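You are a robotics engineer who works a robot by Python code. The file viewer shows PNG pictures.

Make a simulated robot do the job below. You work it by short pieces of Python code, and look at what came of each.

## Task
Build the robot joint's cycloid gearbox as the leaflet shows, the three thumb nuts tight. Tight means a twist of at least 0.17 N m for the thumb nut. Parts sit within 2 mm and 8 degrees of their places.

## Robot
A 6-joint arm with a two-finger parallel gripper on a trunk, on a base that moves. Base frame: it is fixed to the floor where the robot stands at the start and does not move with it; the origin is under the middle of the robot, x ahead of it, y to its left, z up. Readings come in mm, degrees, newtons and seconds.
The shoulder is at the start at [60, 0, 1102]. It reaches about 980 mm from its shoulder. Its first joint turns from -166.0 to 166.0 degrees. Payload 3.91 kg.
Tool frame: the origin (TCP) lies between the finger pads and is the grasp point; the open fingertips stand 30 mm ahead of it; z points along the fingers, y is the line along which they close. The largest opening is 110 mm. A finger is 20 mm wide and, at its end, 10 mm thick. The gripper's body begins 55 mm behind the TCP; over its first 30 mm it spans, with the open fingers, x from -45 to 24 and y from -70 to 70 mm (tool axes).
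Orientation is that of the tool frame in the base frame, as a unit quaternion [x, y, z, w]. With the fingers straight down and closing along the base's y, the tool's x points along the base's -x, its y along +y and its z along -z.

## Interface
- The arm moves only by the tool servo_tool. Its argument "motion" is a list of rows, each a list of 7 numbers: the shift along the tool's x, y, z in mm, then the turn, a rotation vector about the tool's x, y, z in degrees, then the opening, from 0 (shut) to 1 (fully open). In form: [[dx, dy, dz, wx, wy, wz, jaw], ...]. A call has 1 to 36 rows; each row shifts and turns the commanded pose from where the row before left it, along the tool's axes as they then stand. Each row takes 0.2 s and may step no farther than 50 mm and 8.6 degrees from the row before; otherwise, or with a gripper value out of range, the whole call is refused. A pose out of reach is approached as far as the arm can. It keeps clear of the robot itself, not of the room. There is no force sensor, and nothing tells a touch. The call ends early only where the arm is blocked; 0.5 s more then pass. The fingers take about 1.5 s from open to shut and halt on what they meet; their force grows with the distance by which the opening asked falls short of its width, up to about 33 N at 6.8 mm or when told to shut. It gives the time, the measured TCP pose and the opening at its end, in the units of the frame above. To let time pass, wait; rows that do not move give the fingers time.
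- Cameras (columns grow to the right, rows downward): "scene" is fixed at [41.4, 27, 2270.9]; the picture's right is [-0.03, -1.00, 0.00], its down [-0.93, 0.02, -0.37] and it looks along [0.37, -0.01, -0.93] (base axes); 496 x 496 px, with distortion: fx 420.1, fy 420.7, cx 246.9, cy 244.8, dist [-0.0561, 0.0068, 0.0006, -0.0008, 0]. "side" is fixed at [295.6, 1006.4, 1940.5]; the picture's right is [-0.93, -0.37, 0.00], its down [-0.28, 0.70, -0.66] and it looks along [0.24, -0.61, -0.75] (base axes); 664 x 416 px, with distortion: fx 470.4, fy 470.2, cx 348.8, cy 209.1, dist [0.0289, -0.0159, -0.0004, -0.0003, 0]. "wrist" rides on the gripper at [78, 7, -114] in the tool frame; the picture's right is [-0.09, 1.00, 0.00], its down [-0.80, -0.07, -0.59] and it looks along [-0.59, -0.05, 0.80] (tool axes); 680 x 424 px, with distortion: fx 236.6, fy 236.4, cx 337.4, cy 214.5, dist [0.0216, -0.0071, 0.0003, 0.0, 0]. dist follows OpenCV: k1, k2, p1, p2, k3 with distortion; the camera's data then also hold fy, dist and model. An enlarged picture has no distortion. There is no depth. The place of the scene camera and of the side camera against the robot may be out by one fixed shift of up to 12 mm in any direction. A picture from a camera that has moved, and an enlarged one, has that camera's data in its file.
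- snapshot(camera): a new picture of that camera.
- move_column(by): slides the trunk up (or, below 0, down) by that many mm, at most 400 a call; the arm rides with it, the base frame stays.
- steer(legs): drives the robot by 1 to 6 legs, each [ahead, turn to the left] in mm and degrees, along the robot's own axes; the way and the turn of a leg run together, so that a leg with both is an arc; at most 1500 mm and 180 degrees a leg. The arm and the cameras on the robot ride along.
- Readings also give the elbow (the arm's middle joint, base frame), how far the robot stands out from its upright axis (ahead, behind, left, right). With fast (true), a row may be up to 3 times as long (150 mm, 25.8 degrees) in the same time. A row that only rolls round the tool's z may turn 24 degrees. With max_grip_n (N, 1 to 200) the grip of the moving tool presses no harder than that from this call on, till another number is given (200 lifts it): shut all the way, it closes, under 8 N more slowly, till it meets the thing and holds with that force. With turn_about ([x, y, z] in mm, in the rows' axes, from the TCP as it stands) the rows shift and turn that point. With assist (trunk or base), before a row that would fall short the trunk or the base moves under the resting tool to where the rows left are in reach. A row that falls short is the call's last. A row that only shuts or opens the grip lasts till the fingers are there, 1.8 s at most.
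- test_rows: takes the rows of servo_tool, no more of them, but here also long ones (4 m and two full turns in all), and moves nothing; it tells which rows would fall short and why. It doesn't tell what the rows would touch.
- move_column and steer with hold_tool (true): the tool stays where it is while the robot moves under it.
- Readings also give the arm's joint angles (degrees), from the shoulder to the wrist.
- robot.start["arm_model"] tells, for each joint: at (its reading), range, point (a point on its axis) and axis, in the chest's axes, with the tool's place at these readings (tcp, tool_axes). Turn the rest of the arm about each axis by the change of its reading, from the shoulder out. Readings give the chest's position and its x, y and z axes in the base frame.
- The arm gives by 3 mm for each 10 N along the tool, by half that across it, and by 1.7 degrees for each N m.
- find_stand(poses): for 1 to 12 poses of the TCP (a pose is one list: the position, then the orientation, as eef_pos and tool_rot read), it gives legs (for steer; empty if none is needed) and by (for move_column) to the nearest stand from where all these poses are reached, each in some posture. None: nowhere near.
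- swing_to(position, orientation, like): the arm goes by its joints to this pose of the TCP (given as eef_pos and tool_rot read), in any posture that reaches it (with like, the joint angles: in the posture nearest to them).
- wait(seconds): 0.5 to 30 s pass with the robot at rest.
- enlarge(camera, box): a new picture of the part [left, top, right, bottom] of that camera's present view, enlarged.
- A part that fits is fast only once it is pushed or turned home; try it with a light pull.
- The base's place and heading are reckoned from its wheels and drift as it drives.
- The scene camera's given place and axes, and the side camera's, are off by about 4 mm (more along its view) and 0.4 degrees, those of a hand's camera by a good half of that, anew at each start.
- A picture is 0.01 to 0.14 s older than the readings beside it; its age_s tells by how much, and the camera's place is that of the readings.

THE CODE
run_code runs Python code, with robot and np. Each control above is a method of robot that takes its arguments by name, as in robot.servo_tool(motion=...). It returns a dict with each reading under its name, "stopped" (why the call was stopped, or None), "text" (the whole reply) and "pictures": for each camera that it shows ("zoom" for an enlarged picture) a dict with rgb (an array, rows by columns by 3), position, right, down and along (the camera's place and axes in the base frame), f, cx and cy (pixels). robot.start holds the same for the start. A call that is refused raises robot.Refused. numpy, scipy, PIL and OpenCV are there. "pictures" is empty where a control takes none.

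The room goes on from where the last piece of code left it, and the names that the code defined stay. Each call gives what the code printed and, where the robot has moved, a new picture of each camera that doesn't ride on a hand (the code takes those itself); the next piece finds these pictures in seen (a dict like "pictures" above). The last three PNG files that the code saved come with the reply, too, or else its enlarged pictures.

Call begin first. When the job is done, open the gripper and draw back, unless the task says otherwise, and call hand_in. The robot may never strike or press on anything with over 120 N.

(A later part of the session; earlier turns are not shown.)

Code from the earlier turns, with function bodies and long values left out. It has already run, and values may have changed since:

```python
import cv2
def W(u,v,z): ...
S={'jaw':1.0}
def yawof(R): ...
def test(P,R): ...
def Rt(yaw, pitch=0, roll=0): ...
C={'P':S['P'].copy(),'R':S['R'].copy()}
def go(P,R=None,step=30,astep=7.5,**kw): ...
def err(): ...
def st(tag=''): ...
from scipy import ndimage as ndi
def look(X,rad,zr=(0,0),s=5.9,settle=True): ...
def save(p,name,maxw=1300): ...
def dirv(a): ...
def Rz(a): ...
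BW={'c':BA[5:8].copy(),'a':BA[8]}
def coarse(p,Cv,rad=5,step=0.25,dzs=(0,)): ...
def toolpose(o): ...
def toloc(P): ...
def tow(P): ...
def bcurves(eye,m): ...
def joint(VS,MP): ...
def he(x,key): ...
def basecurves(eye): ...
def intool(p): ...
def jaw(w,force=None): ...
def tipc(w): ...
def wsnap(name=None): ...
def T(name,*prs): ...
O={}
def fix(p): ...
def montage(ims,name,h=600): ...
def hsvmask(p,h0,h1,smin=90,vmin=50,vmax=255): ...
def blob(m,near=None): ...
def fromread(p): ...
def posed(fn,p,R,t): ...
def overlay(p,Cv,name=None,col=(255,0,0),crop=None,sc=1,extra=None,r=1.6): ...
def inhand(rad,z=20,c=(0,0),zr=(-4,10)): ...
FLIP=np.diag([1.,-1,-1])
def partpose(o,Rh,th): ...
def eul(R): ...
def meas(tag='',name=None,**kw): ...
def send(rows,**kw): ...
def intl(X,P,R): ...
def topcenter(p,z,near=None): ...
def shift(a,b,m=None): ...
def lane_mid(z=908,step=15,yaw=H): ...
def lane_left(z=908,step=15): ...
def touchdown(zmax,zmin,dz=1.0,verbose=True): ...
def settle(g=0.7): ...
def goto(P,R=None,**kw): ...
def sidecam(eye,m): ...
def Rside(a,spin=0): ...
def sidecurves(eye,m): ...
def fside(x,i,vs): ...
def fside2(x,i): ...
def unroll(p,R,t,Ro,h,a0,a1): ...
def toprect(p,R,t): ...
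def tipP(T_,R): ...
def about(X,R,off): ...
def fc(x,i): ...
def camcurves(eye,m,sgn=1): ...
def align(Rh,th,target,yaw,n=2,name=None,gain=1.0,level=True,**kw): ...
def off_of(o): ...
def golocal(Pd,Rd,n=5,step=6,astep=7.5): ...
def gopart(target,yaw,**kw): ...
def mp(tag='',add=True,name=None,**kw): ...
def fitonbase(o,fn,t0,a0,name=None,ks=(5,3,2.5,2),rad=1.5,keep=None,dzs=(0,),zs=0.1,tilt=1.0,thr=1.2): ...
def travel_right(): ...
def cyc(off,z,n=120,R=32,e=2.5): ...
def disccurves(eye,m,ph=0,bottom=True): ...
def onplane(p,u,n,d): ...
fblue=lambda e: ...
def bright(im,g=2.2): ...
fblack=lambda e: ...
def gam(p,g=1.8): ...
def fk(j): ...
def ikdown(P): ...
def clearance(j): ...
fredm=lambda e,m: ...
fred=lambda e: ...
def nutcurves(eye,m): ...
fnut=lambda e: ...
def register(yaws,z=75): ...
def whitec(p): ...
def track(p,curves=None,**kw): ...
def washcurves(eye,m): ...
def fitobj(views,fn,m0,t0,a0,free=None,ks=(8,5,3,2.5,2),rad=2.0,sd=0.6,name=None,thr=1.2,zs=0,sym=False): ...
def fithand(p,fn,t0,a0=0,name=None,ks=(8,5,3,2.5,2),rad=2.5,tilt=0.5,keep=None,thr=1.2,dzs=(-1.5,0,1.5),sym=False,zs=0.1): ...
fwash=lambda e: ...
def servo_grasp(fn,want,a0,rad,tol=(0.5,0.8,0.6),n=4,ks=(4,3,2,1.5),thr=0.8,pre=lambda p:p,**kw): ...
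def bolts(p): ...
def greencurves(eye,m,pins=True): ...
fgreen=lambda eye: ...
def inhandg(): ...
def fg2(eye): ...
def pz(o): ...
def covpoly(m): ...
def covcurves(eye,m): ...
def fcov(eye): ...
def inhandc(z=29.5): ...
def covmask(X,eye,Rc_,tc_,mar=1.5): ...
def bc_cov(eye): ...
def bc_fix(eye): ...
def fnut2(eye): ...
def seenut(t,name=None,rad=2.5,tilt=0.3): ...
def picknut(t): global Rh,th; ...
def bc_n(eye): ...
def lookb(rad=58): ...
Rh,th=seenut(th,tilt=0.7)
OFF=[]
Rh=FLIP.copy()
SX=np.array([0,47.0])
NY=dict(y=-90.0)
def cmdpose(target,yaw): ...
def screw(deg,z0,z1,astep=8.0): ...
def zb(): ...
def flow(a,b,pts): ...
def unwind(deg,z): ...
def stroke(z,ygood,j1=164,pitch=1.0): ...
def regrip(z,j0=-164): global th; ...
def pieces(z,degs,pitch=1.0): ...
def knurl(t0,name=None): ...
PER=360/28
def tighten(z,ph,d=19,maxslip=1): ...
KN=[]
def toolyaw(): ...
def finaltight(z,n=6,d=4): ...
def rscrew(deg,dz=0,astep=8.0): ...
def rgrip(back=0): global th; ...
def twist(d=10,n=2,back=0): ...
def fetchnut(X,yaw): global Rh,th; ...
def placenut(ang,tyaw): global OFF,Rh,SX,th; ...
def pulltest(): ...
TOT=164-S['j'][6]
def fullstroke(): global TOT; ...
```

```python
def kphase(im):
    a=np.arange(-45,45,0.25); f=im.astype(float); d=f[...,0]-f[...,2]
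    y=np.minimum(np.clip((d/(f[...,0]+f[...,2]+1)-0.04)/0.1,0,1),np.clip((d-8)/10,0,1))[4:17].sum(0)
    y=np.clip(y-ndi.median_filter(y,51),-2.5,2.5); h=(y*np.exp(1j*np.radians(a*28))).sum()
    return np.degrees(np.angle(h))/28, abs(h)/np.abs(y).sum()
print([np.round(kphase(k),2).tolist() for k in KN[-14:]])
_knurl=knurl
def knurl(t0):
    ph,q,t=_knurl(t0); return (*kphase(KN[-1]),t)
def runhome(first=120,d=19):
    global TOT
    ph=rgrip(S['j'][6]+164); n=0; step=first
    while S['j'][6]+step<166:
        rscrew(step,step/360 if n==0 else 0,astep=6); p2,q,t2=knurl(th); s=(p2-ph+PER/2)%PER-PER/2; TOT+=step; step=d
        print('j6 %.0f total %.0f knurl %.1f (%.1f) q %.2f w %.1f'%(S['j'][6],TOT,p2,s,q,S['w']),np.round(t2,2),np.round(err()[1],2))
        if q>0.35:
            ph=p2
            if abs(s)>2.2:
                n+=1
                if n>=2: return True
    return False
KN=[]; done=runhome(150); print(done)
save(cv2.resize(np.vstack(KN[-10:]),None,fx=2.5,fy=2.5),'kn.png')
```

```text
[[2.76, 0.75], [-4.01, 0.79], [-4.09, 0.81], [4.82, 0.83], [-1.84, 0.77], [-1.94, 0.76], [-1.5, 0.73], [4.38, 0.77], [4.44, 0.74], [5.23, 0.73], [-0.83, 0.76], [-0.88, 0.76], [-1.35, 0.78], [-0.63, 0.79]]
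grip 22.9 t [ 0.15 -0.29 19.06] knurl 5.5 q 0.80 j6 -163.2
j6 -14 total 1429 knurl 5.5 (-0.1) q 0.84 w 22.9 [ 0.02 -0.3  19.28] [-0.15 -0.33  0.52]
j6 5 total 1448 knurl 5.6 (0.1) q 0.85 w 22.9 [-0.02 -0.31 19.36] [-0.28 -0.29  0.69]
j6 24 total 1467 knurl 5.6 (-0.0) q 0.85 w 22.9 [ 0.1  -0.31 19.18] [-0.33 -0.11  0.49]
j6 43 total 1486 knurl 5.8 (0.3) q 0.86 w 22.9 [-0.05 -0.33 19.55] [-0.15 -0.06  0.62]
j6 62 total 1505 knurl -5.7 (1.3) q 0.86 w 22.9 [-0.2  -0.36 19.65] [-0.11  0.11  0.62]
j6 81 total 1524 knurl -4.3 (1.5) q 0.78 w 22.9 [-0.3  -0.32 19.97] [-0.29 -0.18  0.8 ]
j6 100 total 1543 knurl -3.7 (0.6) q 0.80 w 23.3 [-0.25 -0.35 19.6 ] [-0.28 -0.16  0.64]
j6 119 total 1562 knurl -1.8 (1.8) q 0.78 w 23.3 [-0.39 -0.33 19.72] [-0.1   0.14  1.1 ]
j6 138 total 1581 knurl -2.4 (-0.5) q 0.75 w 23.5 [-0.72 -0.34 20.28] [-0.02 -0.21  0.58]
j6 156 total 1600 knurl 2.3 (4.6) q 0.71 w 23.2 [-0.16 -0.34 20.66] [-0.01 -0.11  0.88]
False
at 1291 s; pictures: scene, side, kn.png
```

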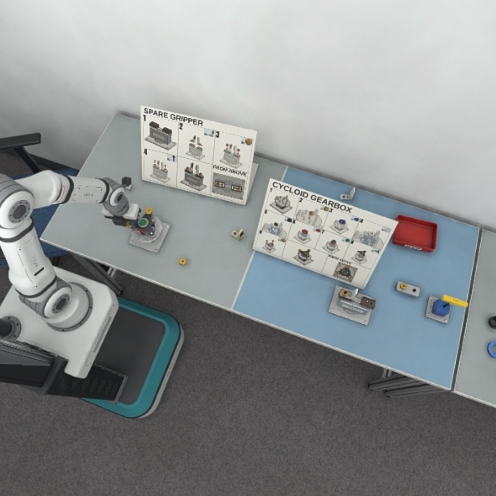

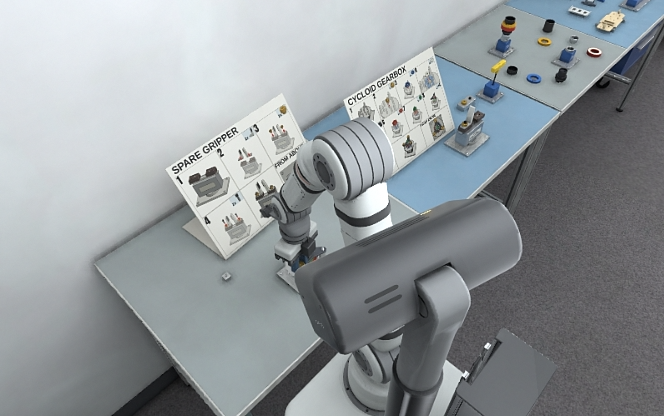

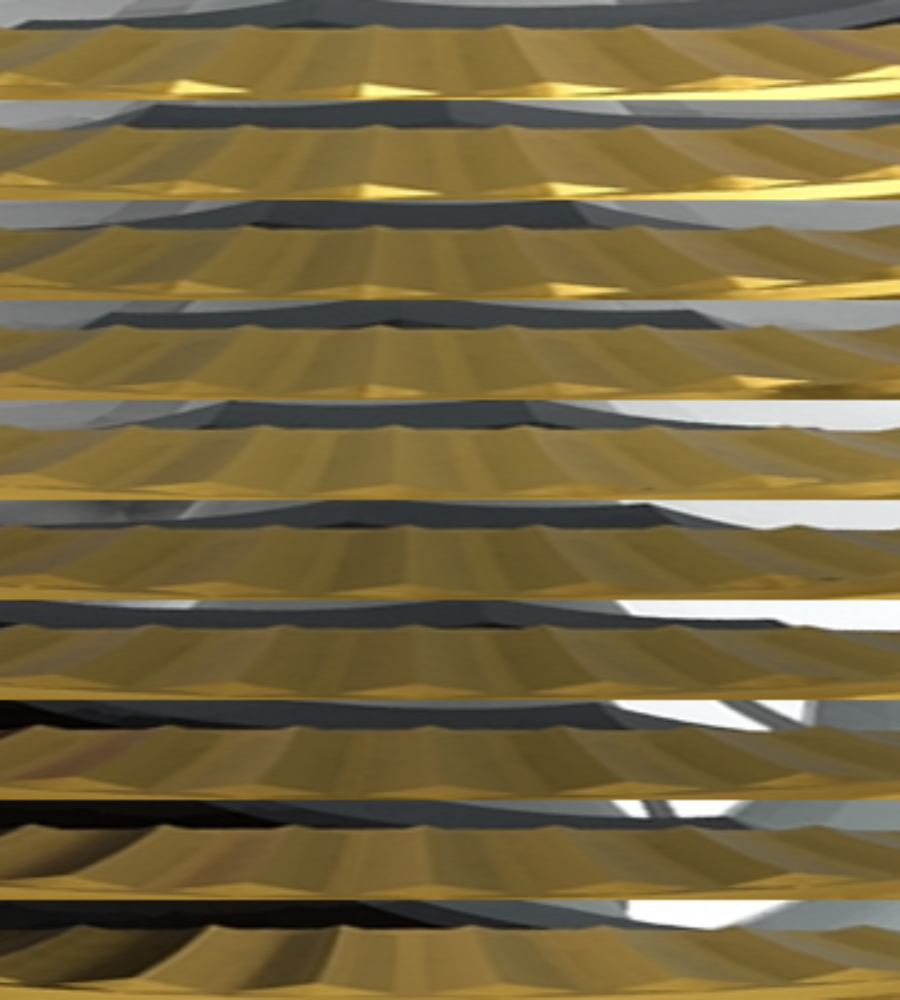

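```python
twist(10,3,S['j'][6]+140); twist(10,2,20); twist(10,2,20)
```

```text
grip 23.4 t [-0.12 -0.3  19.57] knurl 1.8 q 0.72 j6 -139.3
 nut top [-40.56 -23.47  22.38] (108, 0.13)
 hand 9.75 slip 9.26 nut 0.48 q 0.73 [ 0.35 -0.29 19.4 ]
 hand 10.18 slip 9.87 nut 0.31 q 0.79 [-0.11 -0.32 19.63]
 hand 9.90 slip 7.47 nut 2.43 q 0.78 [ 0.1  -0.3  19.61]
grip 23.3 t [-0.03 -0.3  18.48] knurl -4.1 q 0.70 j6 -129.2
 nut top [-40.5  -23.44  22.48] (105, 0.13)
 hand 10.10 slip 9.93 nut 0.16 q 0.78 [ 0.65 -0.3  18.74]
 hand 9.75 slip 8.73 nut 1.01 q 0.79 [ 1.1  -0.31 18.99]
grip 23.1 t [-0.   -0.32 18.11] knurl -5.2 q 0.75 j6 -129.3
 nut top [-40.62 -23.49  22.24] (109, 0.17)
 hand 10.20 slip 9.91 nut 0.29 q 0.76 [ 0.12 -0.31 17.96]
 hand 9.88 slip 9.04 nut 0.84 q 0.78 [ 0.19 -0.3  17.87]
at 1326 s; pictures: scene, side, 3455_zoom.png, 3456_zoom.png, 3457_zoom.png
```

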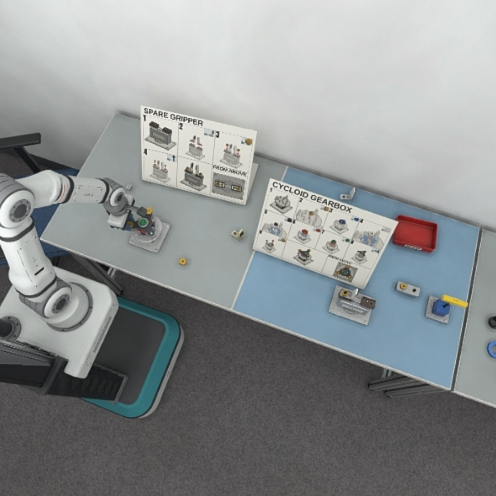

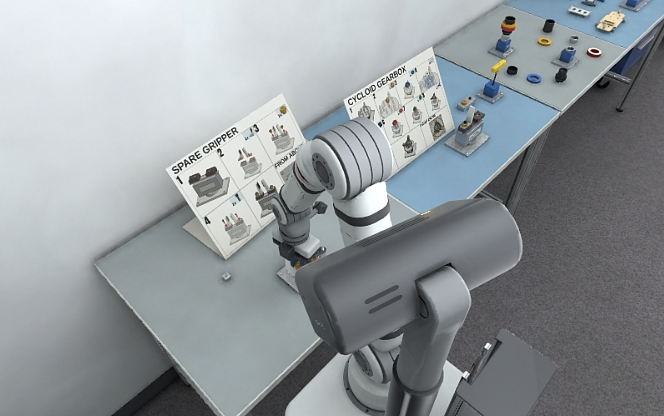

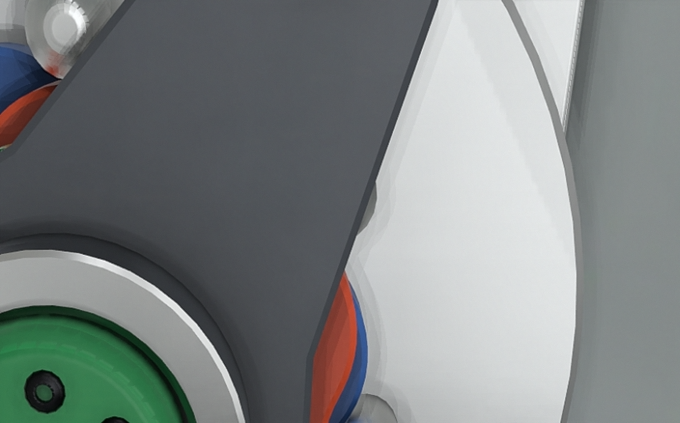

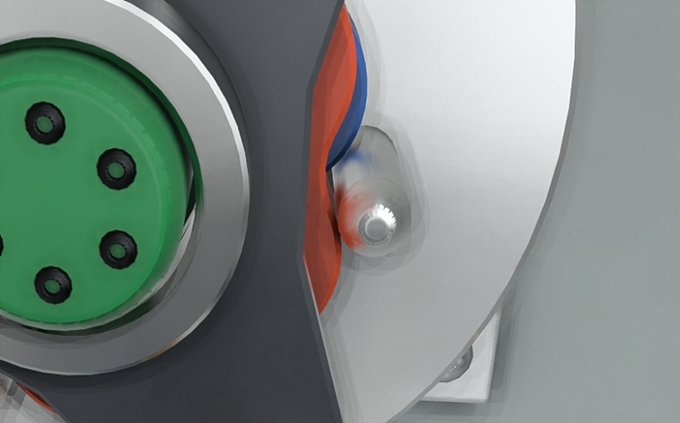

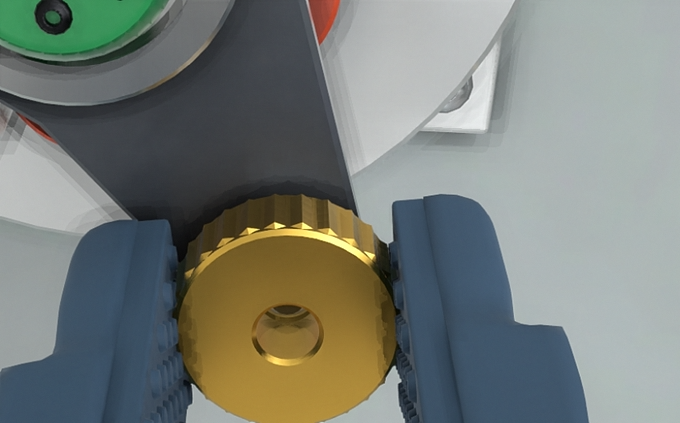

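```python
jaw(32); go(C['P']+[0,0,40],step=10); settle(0.9)
qq=fetchnut(np.array(O['nutC']),-100)
if qq<0.3: picknut(th)
```

```text
C [529.88, 270.69, 915.2] uv [392.0, 447.0, 916.0] yaw -100.03 err [-0.6, -0.1, 0.3] [0.05, 0.04, -0.04] w 49.8 j [42.9, 26.9, 0.0, 129.1, 0.0, 24.0, 36.1] 
  efit n 138 of 134 med|r| 0.10 inl(<1px) 1.00
  in hand t [-1.95 -0.55 49.97] rot [-0.01  0.02 -0.  ]
  efit n 116 of 112 med|r| 0.10 inl(<1px) 0.99
  in hand t [-0.06 -0.24 20.24] rot [ 0.02 -0.03 -0.  ]
  efit n 116 of 112 med|r| 0.13 inl(<1px) 0.98
  in hand t [ 1.02 -0.5  18.03] rot [-0.02 -0.06  0.  ]
  efit n 115 of 112 med|r| 0.09 inl(<1px) 0.99
  in hand t [-0.05 -0.39 17.94] rot [-0.02 -0.04  0.  ]
grip 23.1
  efit n 115 of 112 med|r| 0.13 inl(<1px) 0.98
  in hand t [ 0.07 -0.33 17.39] rot [-0.02 -0.13  0.  ]
  efit n 114 of 112 med|r| 0.13 inl(<1px) 0.97
  in hand t [ 0.06 -0.33 17.42] rot [ 0.01 -0.23 -0.  ]
 C [529.3, 269.61, 894.79] uv [390.0, 445.0, 896.0] yaw -100.03 err [-2.4, -0.7, 1.7] [0.05, 0.04, -0.04] w 23.1 j [43.2, 29.6, 0.0, 129.0, 0.0, 21.4, 35.9]
at 1348 s; pictures: scene, side, n0.png, n1.png
```

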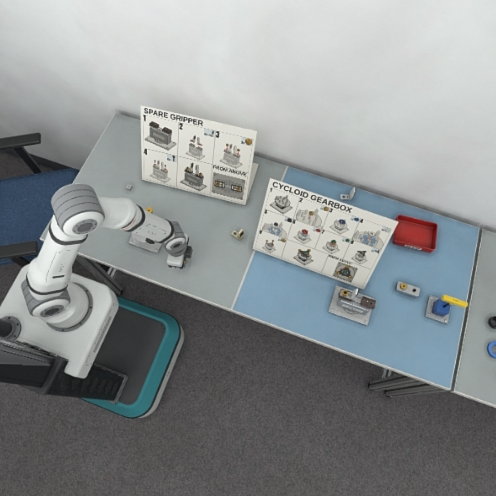

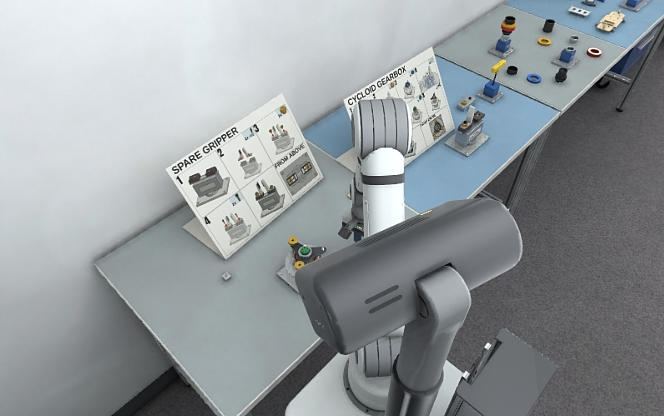

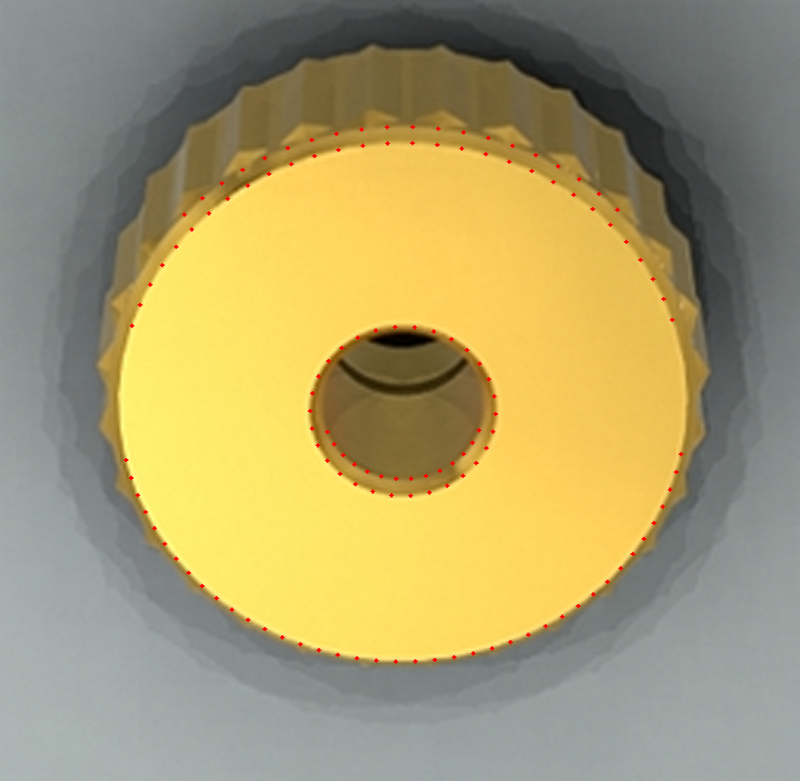

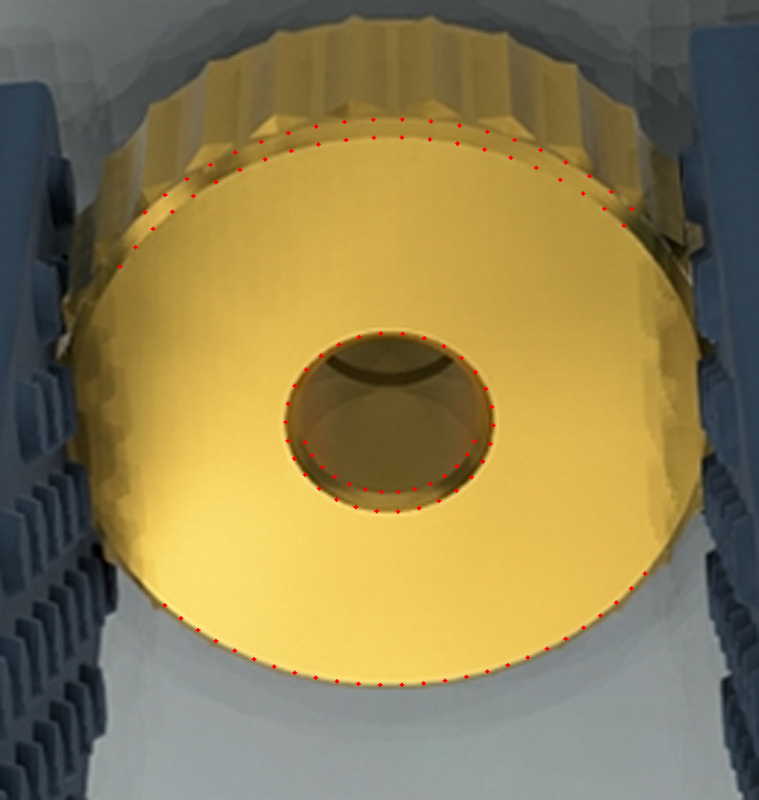

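```python
o=placenut(330,50)
```

```text
C [604.43, 367.17, 1011.98] uv [426.0, 565.0, 1012.0] yaw -62.00 err [-0.1, -0.1, 0.0] [-0.01, -0.01, -0.01] w 23.1 j [25.2, 10.4, 0.0, 132.6, 0.2, 36.9, 15.5] 
  efit n 111 of 112 med|r| 0.27 inl(<1px) 0.93
  in hand t [ 0.13 -0.31 17.2 ] rot [0.12 0.41 0.  ]
above part [ 40.18 -24.41  53.95] eul [  -0.14    0.08 -130.07] dev [-1.69  0.24 -0.99  0.04  0.07 -0.02] w 23.1 (95, 0.2)
42 part [ 41.51 -23.6   41.44] eul [  -0.12    0.05 -130.03] dev [ 0.83 -0.14 -0.56  0.11  0.06 -0.03] w 23.1 (90, 0.16)
35 part [ 41.22 -22.3   35.64] eul [   0.31   -0.22 -130.02] dev [ 0.49  1.31  0.64 -0.37 -0.1  -0.02] w 23.1 (89, 0.24)
31 part [ 41.63 -23.24  32.21] eul [   0.24   -0.2  -130.07] dev [ 0.91  0.36  1.21 -0.3  -0.05 -0.07] w 23.1 (90, 0.19)
every row is in reach
29 part [ 40.73 -23.61  28.96] eul [  -0.18    0.08 -130.05] dev [ 0.05 -0.16 -0.04  0.17  0.09 -0.05] w 23.1 (84, 0.17)
27.5 part [ 40.75 -23.49  26.6 ] eul [  -0.11    0.04 -130.05] dev [ 0.06 -0.02 -0.9   0.1   0.06 -0.05] w 23.1 (89, 0.22)
26 part [ 40.73 -23.45  26.65] eul [  -0.08    0.03 -130.03] dev [ 0.04  0.02  0.65  0.08  0.04 -0.03] w 23.1 (90, 0.21)
24.5 part [ 40.73 -23.49  26.68] eul [  -0.11    0.09 -130.04] dev [ 0.03 -0.03  2.18  0.14  0.03 -0.04] w 23.1 (90, 0.21)
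lag
 C [604.97, 367.57, 982.22] uv [426.0, 565.0, 984.0] yaw -61.87 err [0.2, -0.1, 1.4] [0.24, -0.1, -0.14] w 23.1 j [25.2, 14.0, 0.0, 133.7, 0.3, 32.2, 15.5]
at 1363 s; pictures: scene, side, tr.png
```

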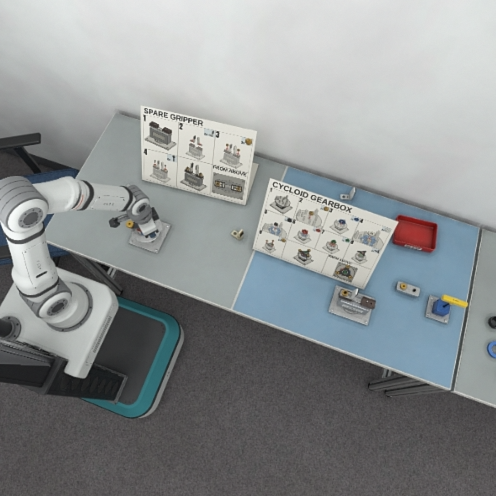

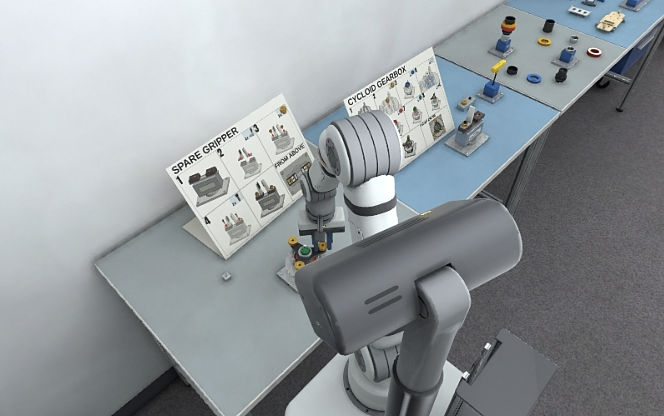

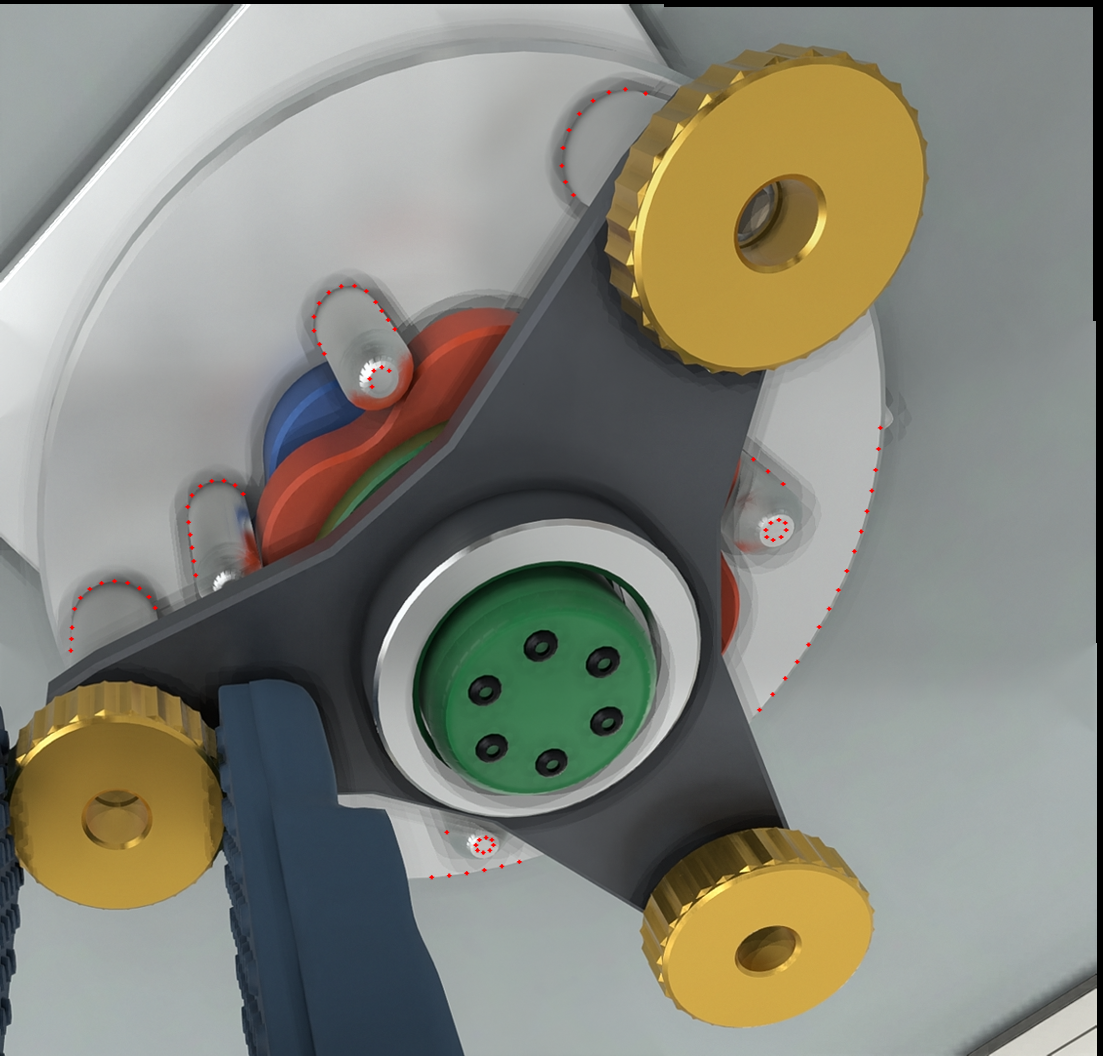

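```python
TOT=164-S['j'][6]; rscrew(TOT,0.2); st(); pulltest()
```

```text
C [604.35, 367.34, 982.02] uv [427.0, 566.0, 984.0] yaw 149.63 err [1.8, 0.3, 1.7] [-0.01, 0.15, -0.12] w 23.1 j [25.0, 14.1, 0.0, 133.6, -0.2, 32.2, 164.6] 
pull: reading rose 0.0
at 1369 s; pictures: scene, side, pull.png
```

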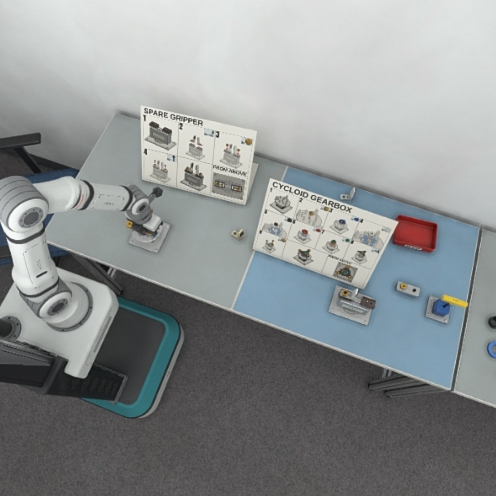

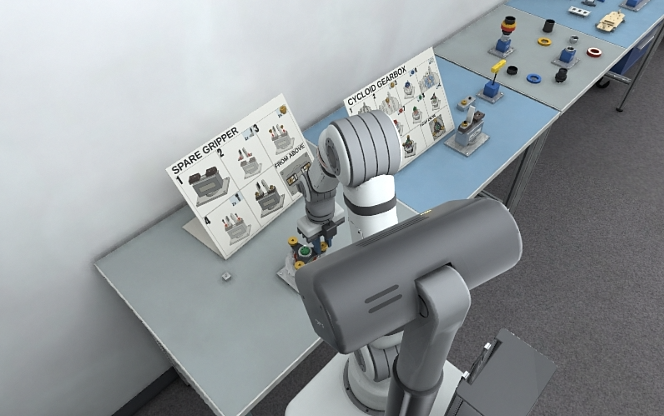

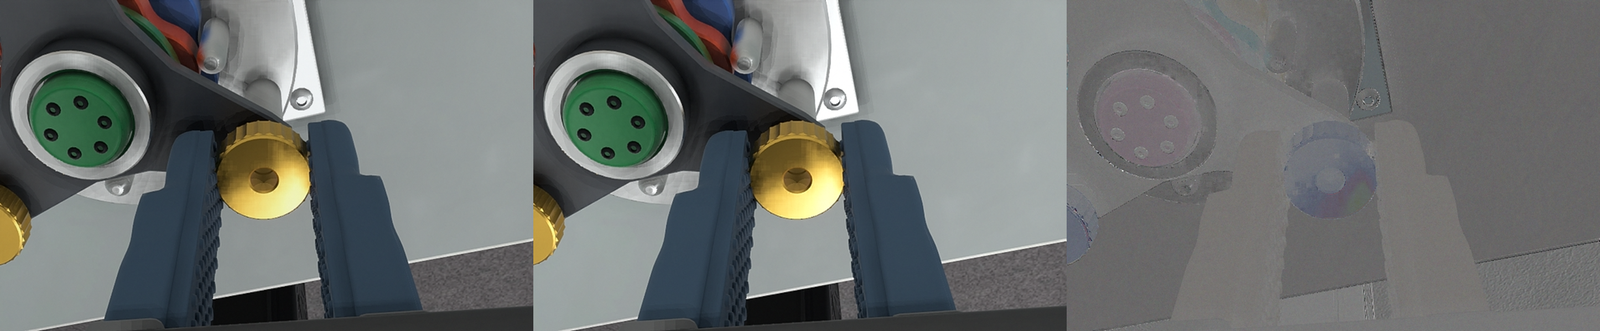

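```python
for i in range(4): fullstroke()
KN=[]; done=runhome(19); print(done)
save(cv2.resize(np.vstack(KN[-10:]),None,fx=2.5,fy=2.5),'kn.png')
```

```text
grip 22.8 t [ 0.42 -0.3  17.75] knurl -6.1 q 0.79 j6 -164.3
 total 477 slip -0.0 q 0.74 [ 0.06 -0.33 18.57] reading z 983.3 tilt [ 0.19 -0.17]
grip 22.9 t [-0.43 -0.27 17.19] knurl -0.2 q 0.80 j6 -163.4
 total 804 slip -0.4 q 0.82 [-0.69 -0.28 17.83] reading z 980.9 tilt [-0.22  0.06]
grip 22.8 t [ 0.14 -0.29 18.23] knurl 4.4 q 0.83 j6 -164.6
 total 1133 slip -0.7 q 0.78 [-0.22 -0.32 19.05] reading z 982.0 tilt [ 0.08 -0.14]
grip 23.1 t [ 0.57 -0.3  17.83] knurl -2.1 q 0.80 j6 -164.3
 total 1461 slip -0.6 q 0.76 [ 0.26 -0.31 18.63] reading z 980.5 tilt [-0.19  0.17]
grip 23.4 t [ 0.46 -0.28 17.76] knurl 1.8 q 0.80 j6 -164.6
j6 -146 total 1480 knurl 1.8 (0.0) q 0.78 w 23.4 [ 0.43 -0.3  17.84] [ 0.19  0.04 -0.24]
j6 -127 total 1499 knurl 1.8 (-0.0) q 0.79 w 23.4 [ 0.2  -0.32 18.25] [ 0.02  0.04 -0.22]
j6 -108 total 1518 knurl 1.8 (0.1) q 0.81 w 23.4 [ 0.11 -0.33 18.39] [ 0.18 -0.24 -0.14]
j6 -89 total 1537 knurl 2.3 (0.5) q 0.80 w 23.4 [ 0.12 -0.33 18.28] [ 0.12 -0.25 -0.17]
j6 -69 total 1556 knurl 6.4 (4.1) q 0.77 w 23.3 [ 0.42 -0.29 18.07] [-0.06  0.32 -0.3 ]
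j6 -50 total 1575 knurl -0.7 (5.8) q 0.83 w 23.0 [ 0.31 -0.31 18.62] [ 0.1   0.23 -0.26]
True
at 1465 s; pictures: scene, side, kn.png
```

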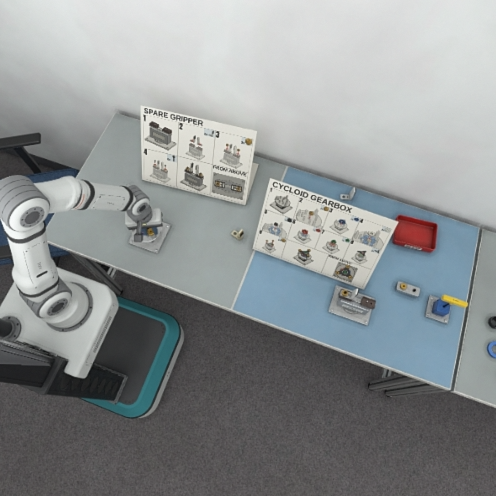

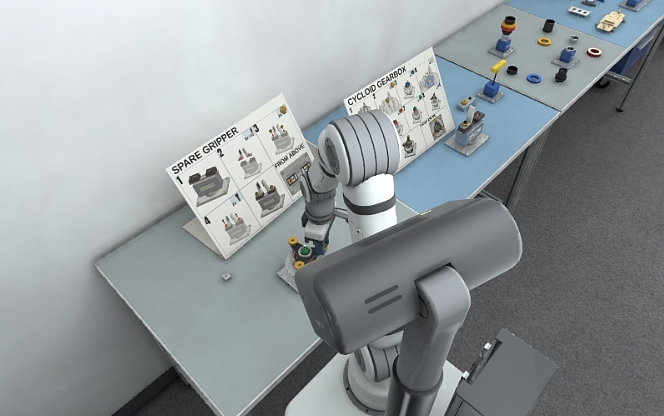

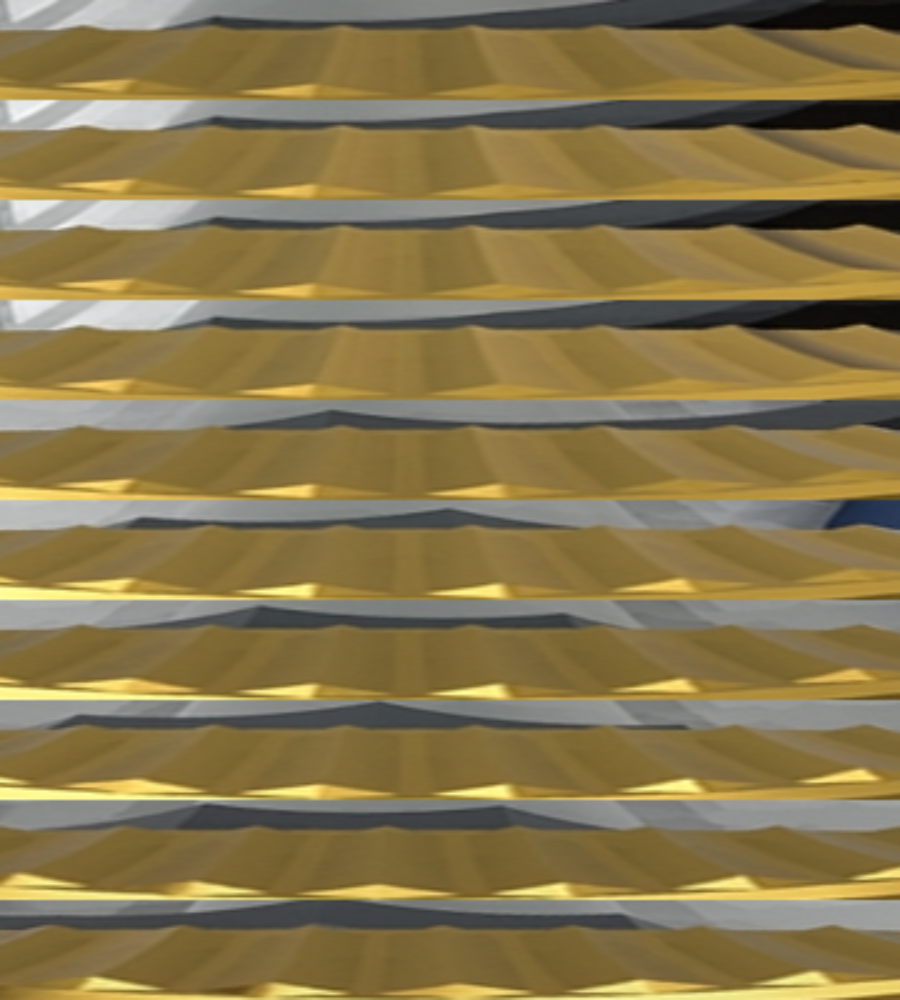

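```python
jaw(30.5); send([[0,0,0,0,0,17.5,float(S['jaw'])]]*4); NY['y']-=70
twist(10,3,0); twist(10,2,20); twist(10,2,20); save(KN[-1],'kn.png')
```

```text
grip 23.2 t [-0.14 -0.31 18.45] knurl 5.1 q 0.80 j6 19.4
 nut top [ 40.64 -23.56  22.35] (84, 0.2)
 hand 9.97 slip 9.08 nut 0.89 q 0.78 [ 0.07 -0.3  18.43]
 hand 10.33 slip 10.70 nut -0.38 q 0.77 [ 0.06 -0.32 18.91]
 hand 9.68 slip 8.28 nut 1.39 q 0.77 [-0.07 -0.29 18.93]
grip 23.3 t [ 0.02 -0.29 18.3 ] knurl 0.6 q 0.73 j6 29.5
 nut top [ 40.62 -23.56  22.44] (84, 0.2)
 hand 9.87 slip 9.89 nut -0.01 q 0.74 [-0.53 -0.29 18.61]
 hand 9.82 slip 8.77 nut 1.05 q 0.76 [-0.85 -0.3  19.  ]
grip 23.5 t [ 0.72 -0.29 18.15] knurl -0.5 q 0.75 j6 29.5
 nut top [ 40.41 -24.66  20.94] (81, 0.47)
 hand 10.24 slip 9.73 nut 0.51 q 0.75 [ 0.62 -0.3  18.36]
 hand 9.56 slip 8.85 nut 0.70 q 0.78 [-1.01 -0.29 18.58]
at 1497 s; pictures: scene, side, kn.png
```

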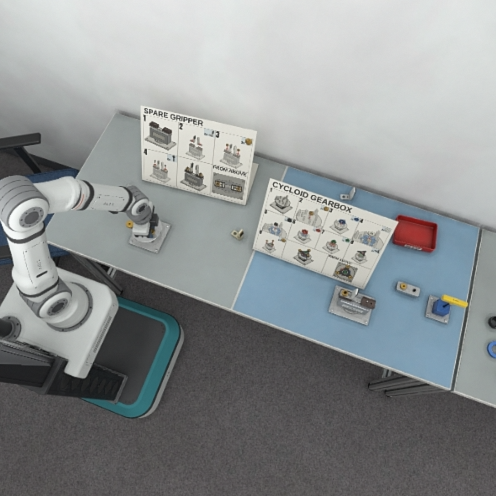

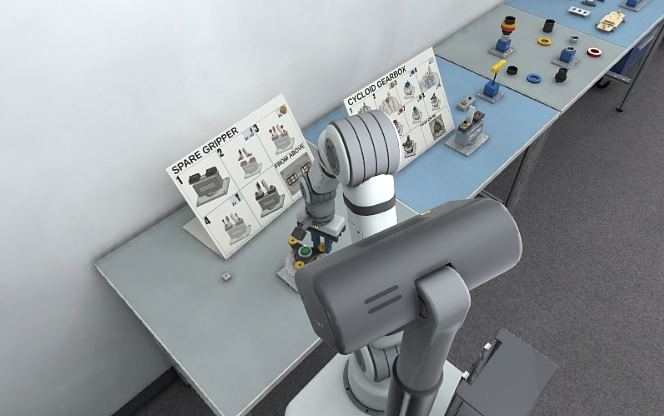

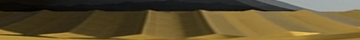

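```python
def revisit(ang,tyaw):
    global th,Rh,OFF,SX
    jaw(33); go(C['P']+[0,0,35],step=10); settle(0.9)
    SX=47*dirv(ang)[:2]; goto(tow([*SX,72]),Rt(BW['a']+tyaw),step=15); NY['y']=tyaw-180.0
    th=np.array([0,-0.3,18.0]); Rh=FLIP.copy(); OFF=[]; o=mp('above',curves=bc_n)
    gopart([*SX,38],NY['y']); R2,t2=seenut(np.array([0,-0.3,33.6]),rad=4)
    d=t2-th; assert abs(d[0])<3 and abs(d[1])<3 and abs(d[2]-15.6)<3.5
    go(C['P']+C['R']@(d*[0.8,0.8,0]),step=4); go(C['P']+C['R']@(d*[0,0,1]),step=5)
    twist(10,3,0)
revisit(90,90); revisit(210,210)
jaw(33); go(C['P']+[0,0,45],step=10); settle(0.9); st(); wsnap('w.png')
```

```text
above part [ 1.   47.36 54.68] eul [  0.1    0.15 -89.87] dev [ 0.25  0.08  0.29  0.13 -0.01  0.11] w 32.6 (91, 0.14)
  efit n 112 of 112 med|r| 0.26 inl(<1px) 0.95
  in hand t [-0.91 -0.49 32.89] rot [-0.06  0.01 -0.  ]
grip 22.9 t [-0.16 -0.31 17.35] knurl 4.8 q 0.78 j6 -14.8
 nut top [-0.04 46.69 22.66] (80, 0.12)
 hand 9.90 slip 7.10 nut 2.79 q 0.77 [ 0.2  -0.31 17.41]
 hand 10.12 slip 9.07 nut 1.05 q 0.73 [ 0.68 -0.33 17.63]
 hand 10.11 slip 9.85 nut 0.26 q 0.80 [ 0.14 -0.33 17.53]
above part [-39.45 -23.65  52.67] eul [-0.11  0.08 30.09] dev [ 0.72 -0.36 -1.12 -0.12  0.06  0.03] w 33.2 (98, 0.11)
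  efit n 115 of 112 med|r| 0.27 inl(<1px) 0.93
  in hand t [-0.37 -0.45 33.22] rot [0.22 0.52 0.  ]
grip 23.3 t [ 0.83 -0.33 18.67] knurl 4.8 q 0.80 j6 -131.5
 nut top [-40.57 -23.5   22.34] (102, 0.15)
 hand 9.93 slip 9.16 nut 0.77 q 0.78 [ 0.38 -0.35 18.66]
 hand 9.70 slip 9.36 nut 0.33 q 0.72 [ 0.5  -0.33 18.65]
 hand 10.35 slip 8.73 nut 1.62 q 0.81 [ 0.21 -0.36 18.66]
 C [635.82, 443.77, 1024.99] uv [427.0, 647.0, 1025.0] yaw 67.84 err [-0.0, -0.1, -0.2] [-0.01, 0.01, -0.02] w 33.3 j [12.2, 5.9, 0.0, 135.8, -0.3, 38.3, -100.9]
at 1543 s; pictures: scene, side, w.png
```

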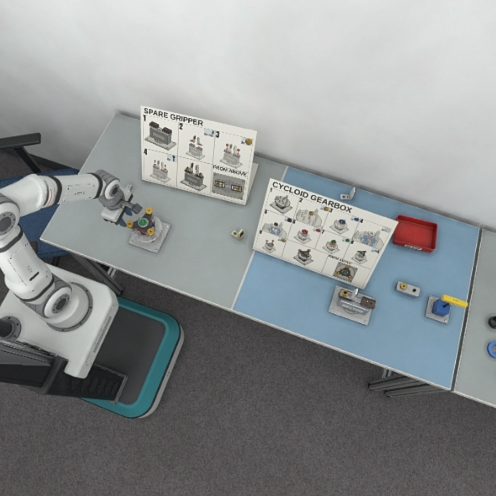

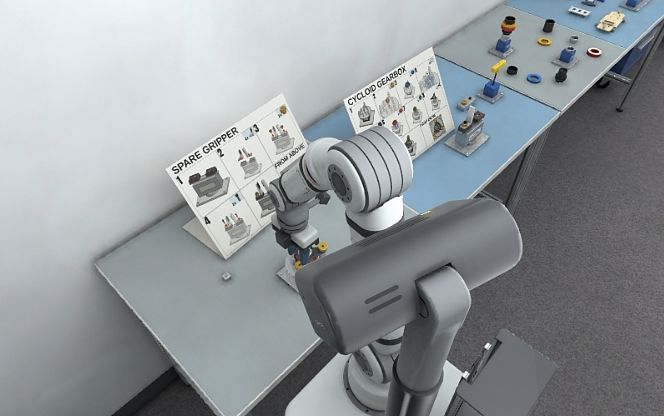

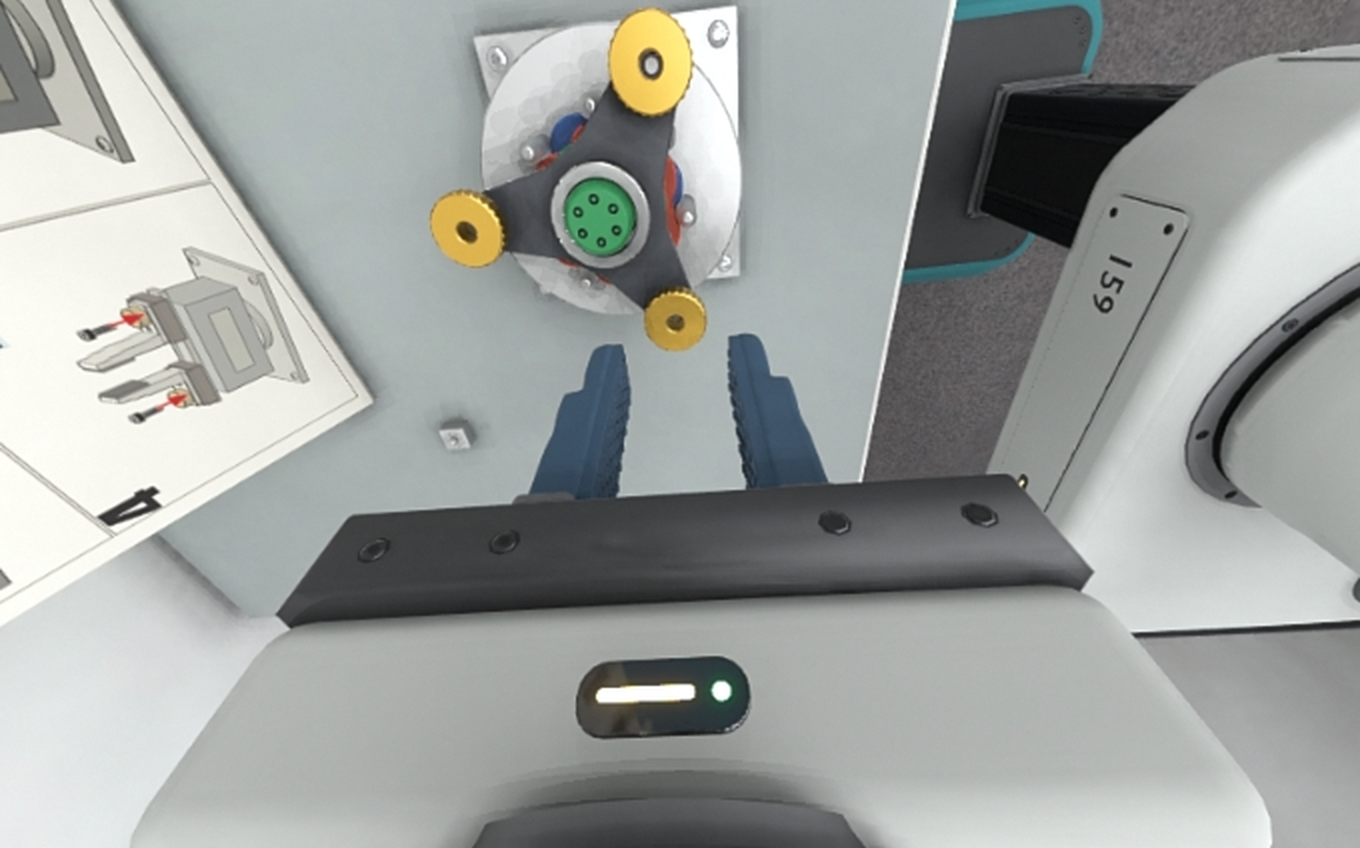

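```python
go(np.r_[C['P'][:2],1050],step=15); jaw(100)
Ph=W(480,740,1050); go(Ph,Rt(-112),step=25); settle(0.9); st()
for yaw,pit,P in [(-112,40,W(450,720,985)),(-125,40,W(478,718,985)),(-135,40,W(495,712,985)),(-135,45,W(495,712,985))]:
    print(yaw,pit,test(P,Rt(yaw,pit))[:260])
```

```text
C [719.87, 509.74, 1052.07] uv [480.0, 740.0, 1052.0] yaw -112.01 err [0.0, -0.0, 0.2] [0.01, -0.02, -0.0] w 100.4 j [-2.8, 8.6, 0.0, 126.6, 0.3, 44.7, 93.5] 
-112 40 every row is in reach
-125 40 every row is in reach
-135 40 every row is in reach
-135 45 every row is in reach
at 1551 s; pictures: scene, side
```

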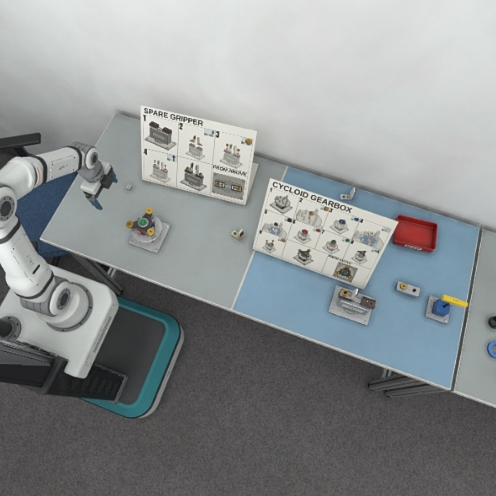

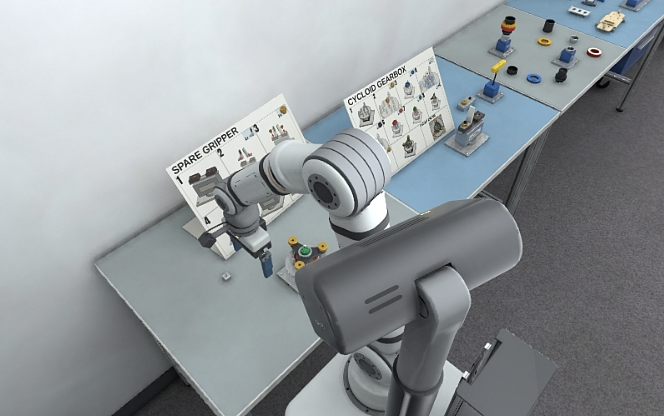

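```python
go(W(497,717,1030),Rt(-135,45),step=12,astep=5); go(W(497,717,972),Rt(-135,45),step=10); st()
p=look(BW['c'],66,(-32,28)); save(bright(p['rgb'],1.2),'side.png'); print(p['rgb'].shape)
```

```text
C [726.89, 482.42, 972.0] uv [498.0, 716.0, 971.0] yaw -135.00 err [0.7, -1.1, -1.2] [0.37, -0.05, 0.05] w 100.4 j [-15.6, 33.7, 0.0, 115.1, -35.9, 68.0, 154.3] 
(507, 749, 3)
at 1557 s; pictures: scene, side, side.png
```

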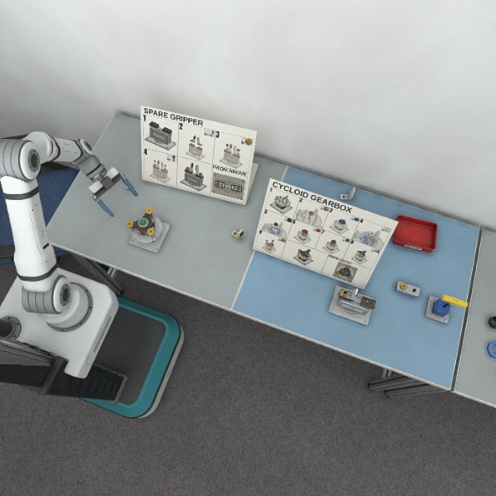

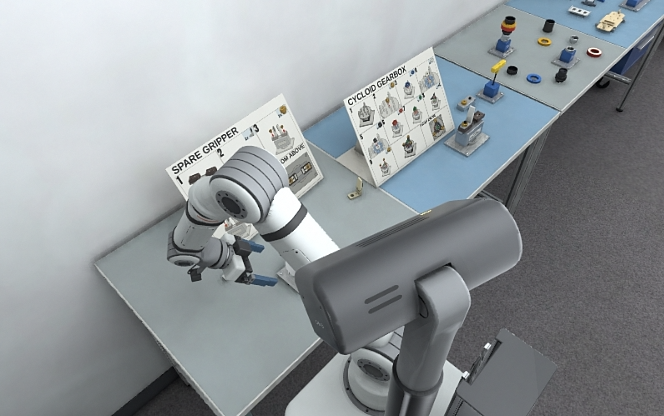

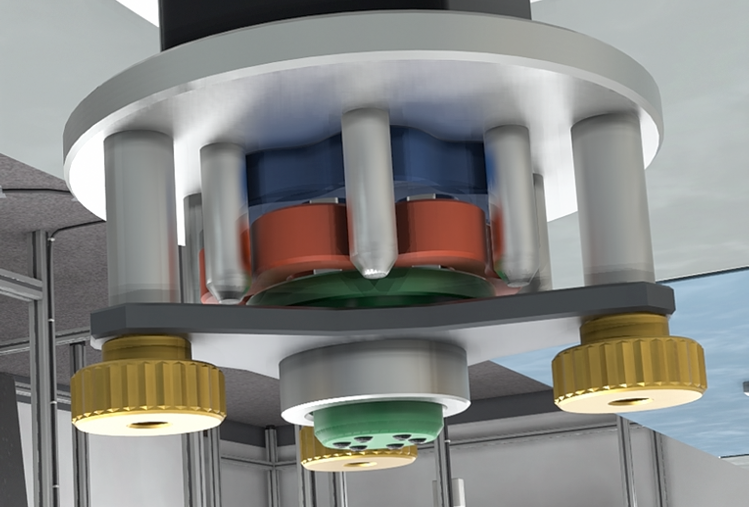

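```python
go(W(497,740,1060),Rt(-135,45),step=15); go(W(430,850,1100),Rt(-80),step=20,astep=6); jaw(110); st()
a=robot.start['pictures']['scene']['rgb']; b=robot.snapshot(camera='scene')['pictures']['scene']['rgb']
montage([a,b],'cmp.png',800)
z1=robot.enlarge(camera='scene',box=[248,172,402,298])['pictures']['zoom']['rgb']; z2=robot.enlarge(camera='scene',box=[118,200,180,262])['pictures']['zoom']['rgb']
z3=robot.enlarge(camera='scene',box=[315,225,395,295])['pictures']['zoom']['rgb']
montage([z3,z2],'fin.png',750)
```

```text
C [713.81, 630.77, 1100.0] uv [429.0, 851.0, 1100.0] yaw -80.00 err [-0.2, 0.8, -0.3] [0.32, 0.03, -0.02] w 109.8 j [-21.1, 0.9, 0.0, 126.8, 0.3, 52.3, 79.8]
at 1563 s; pictures: scene, side, cmp.png, fin.png
```

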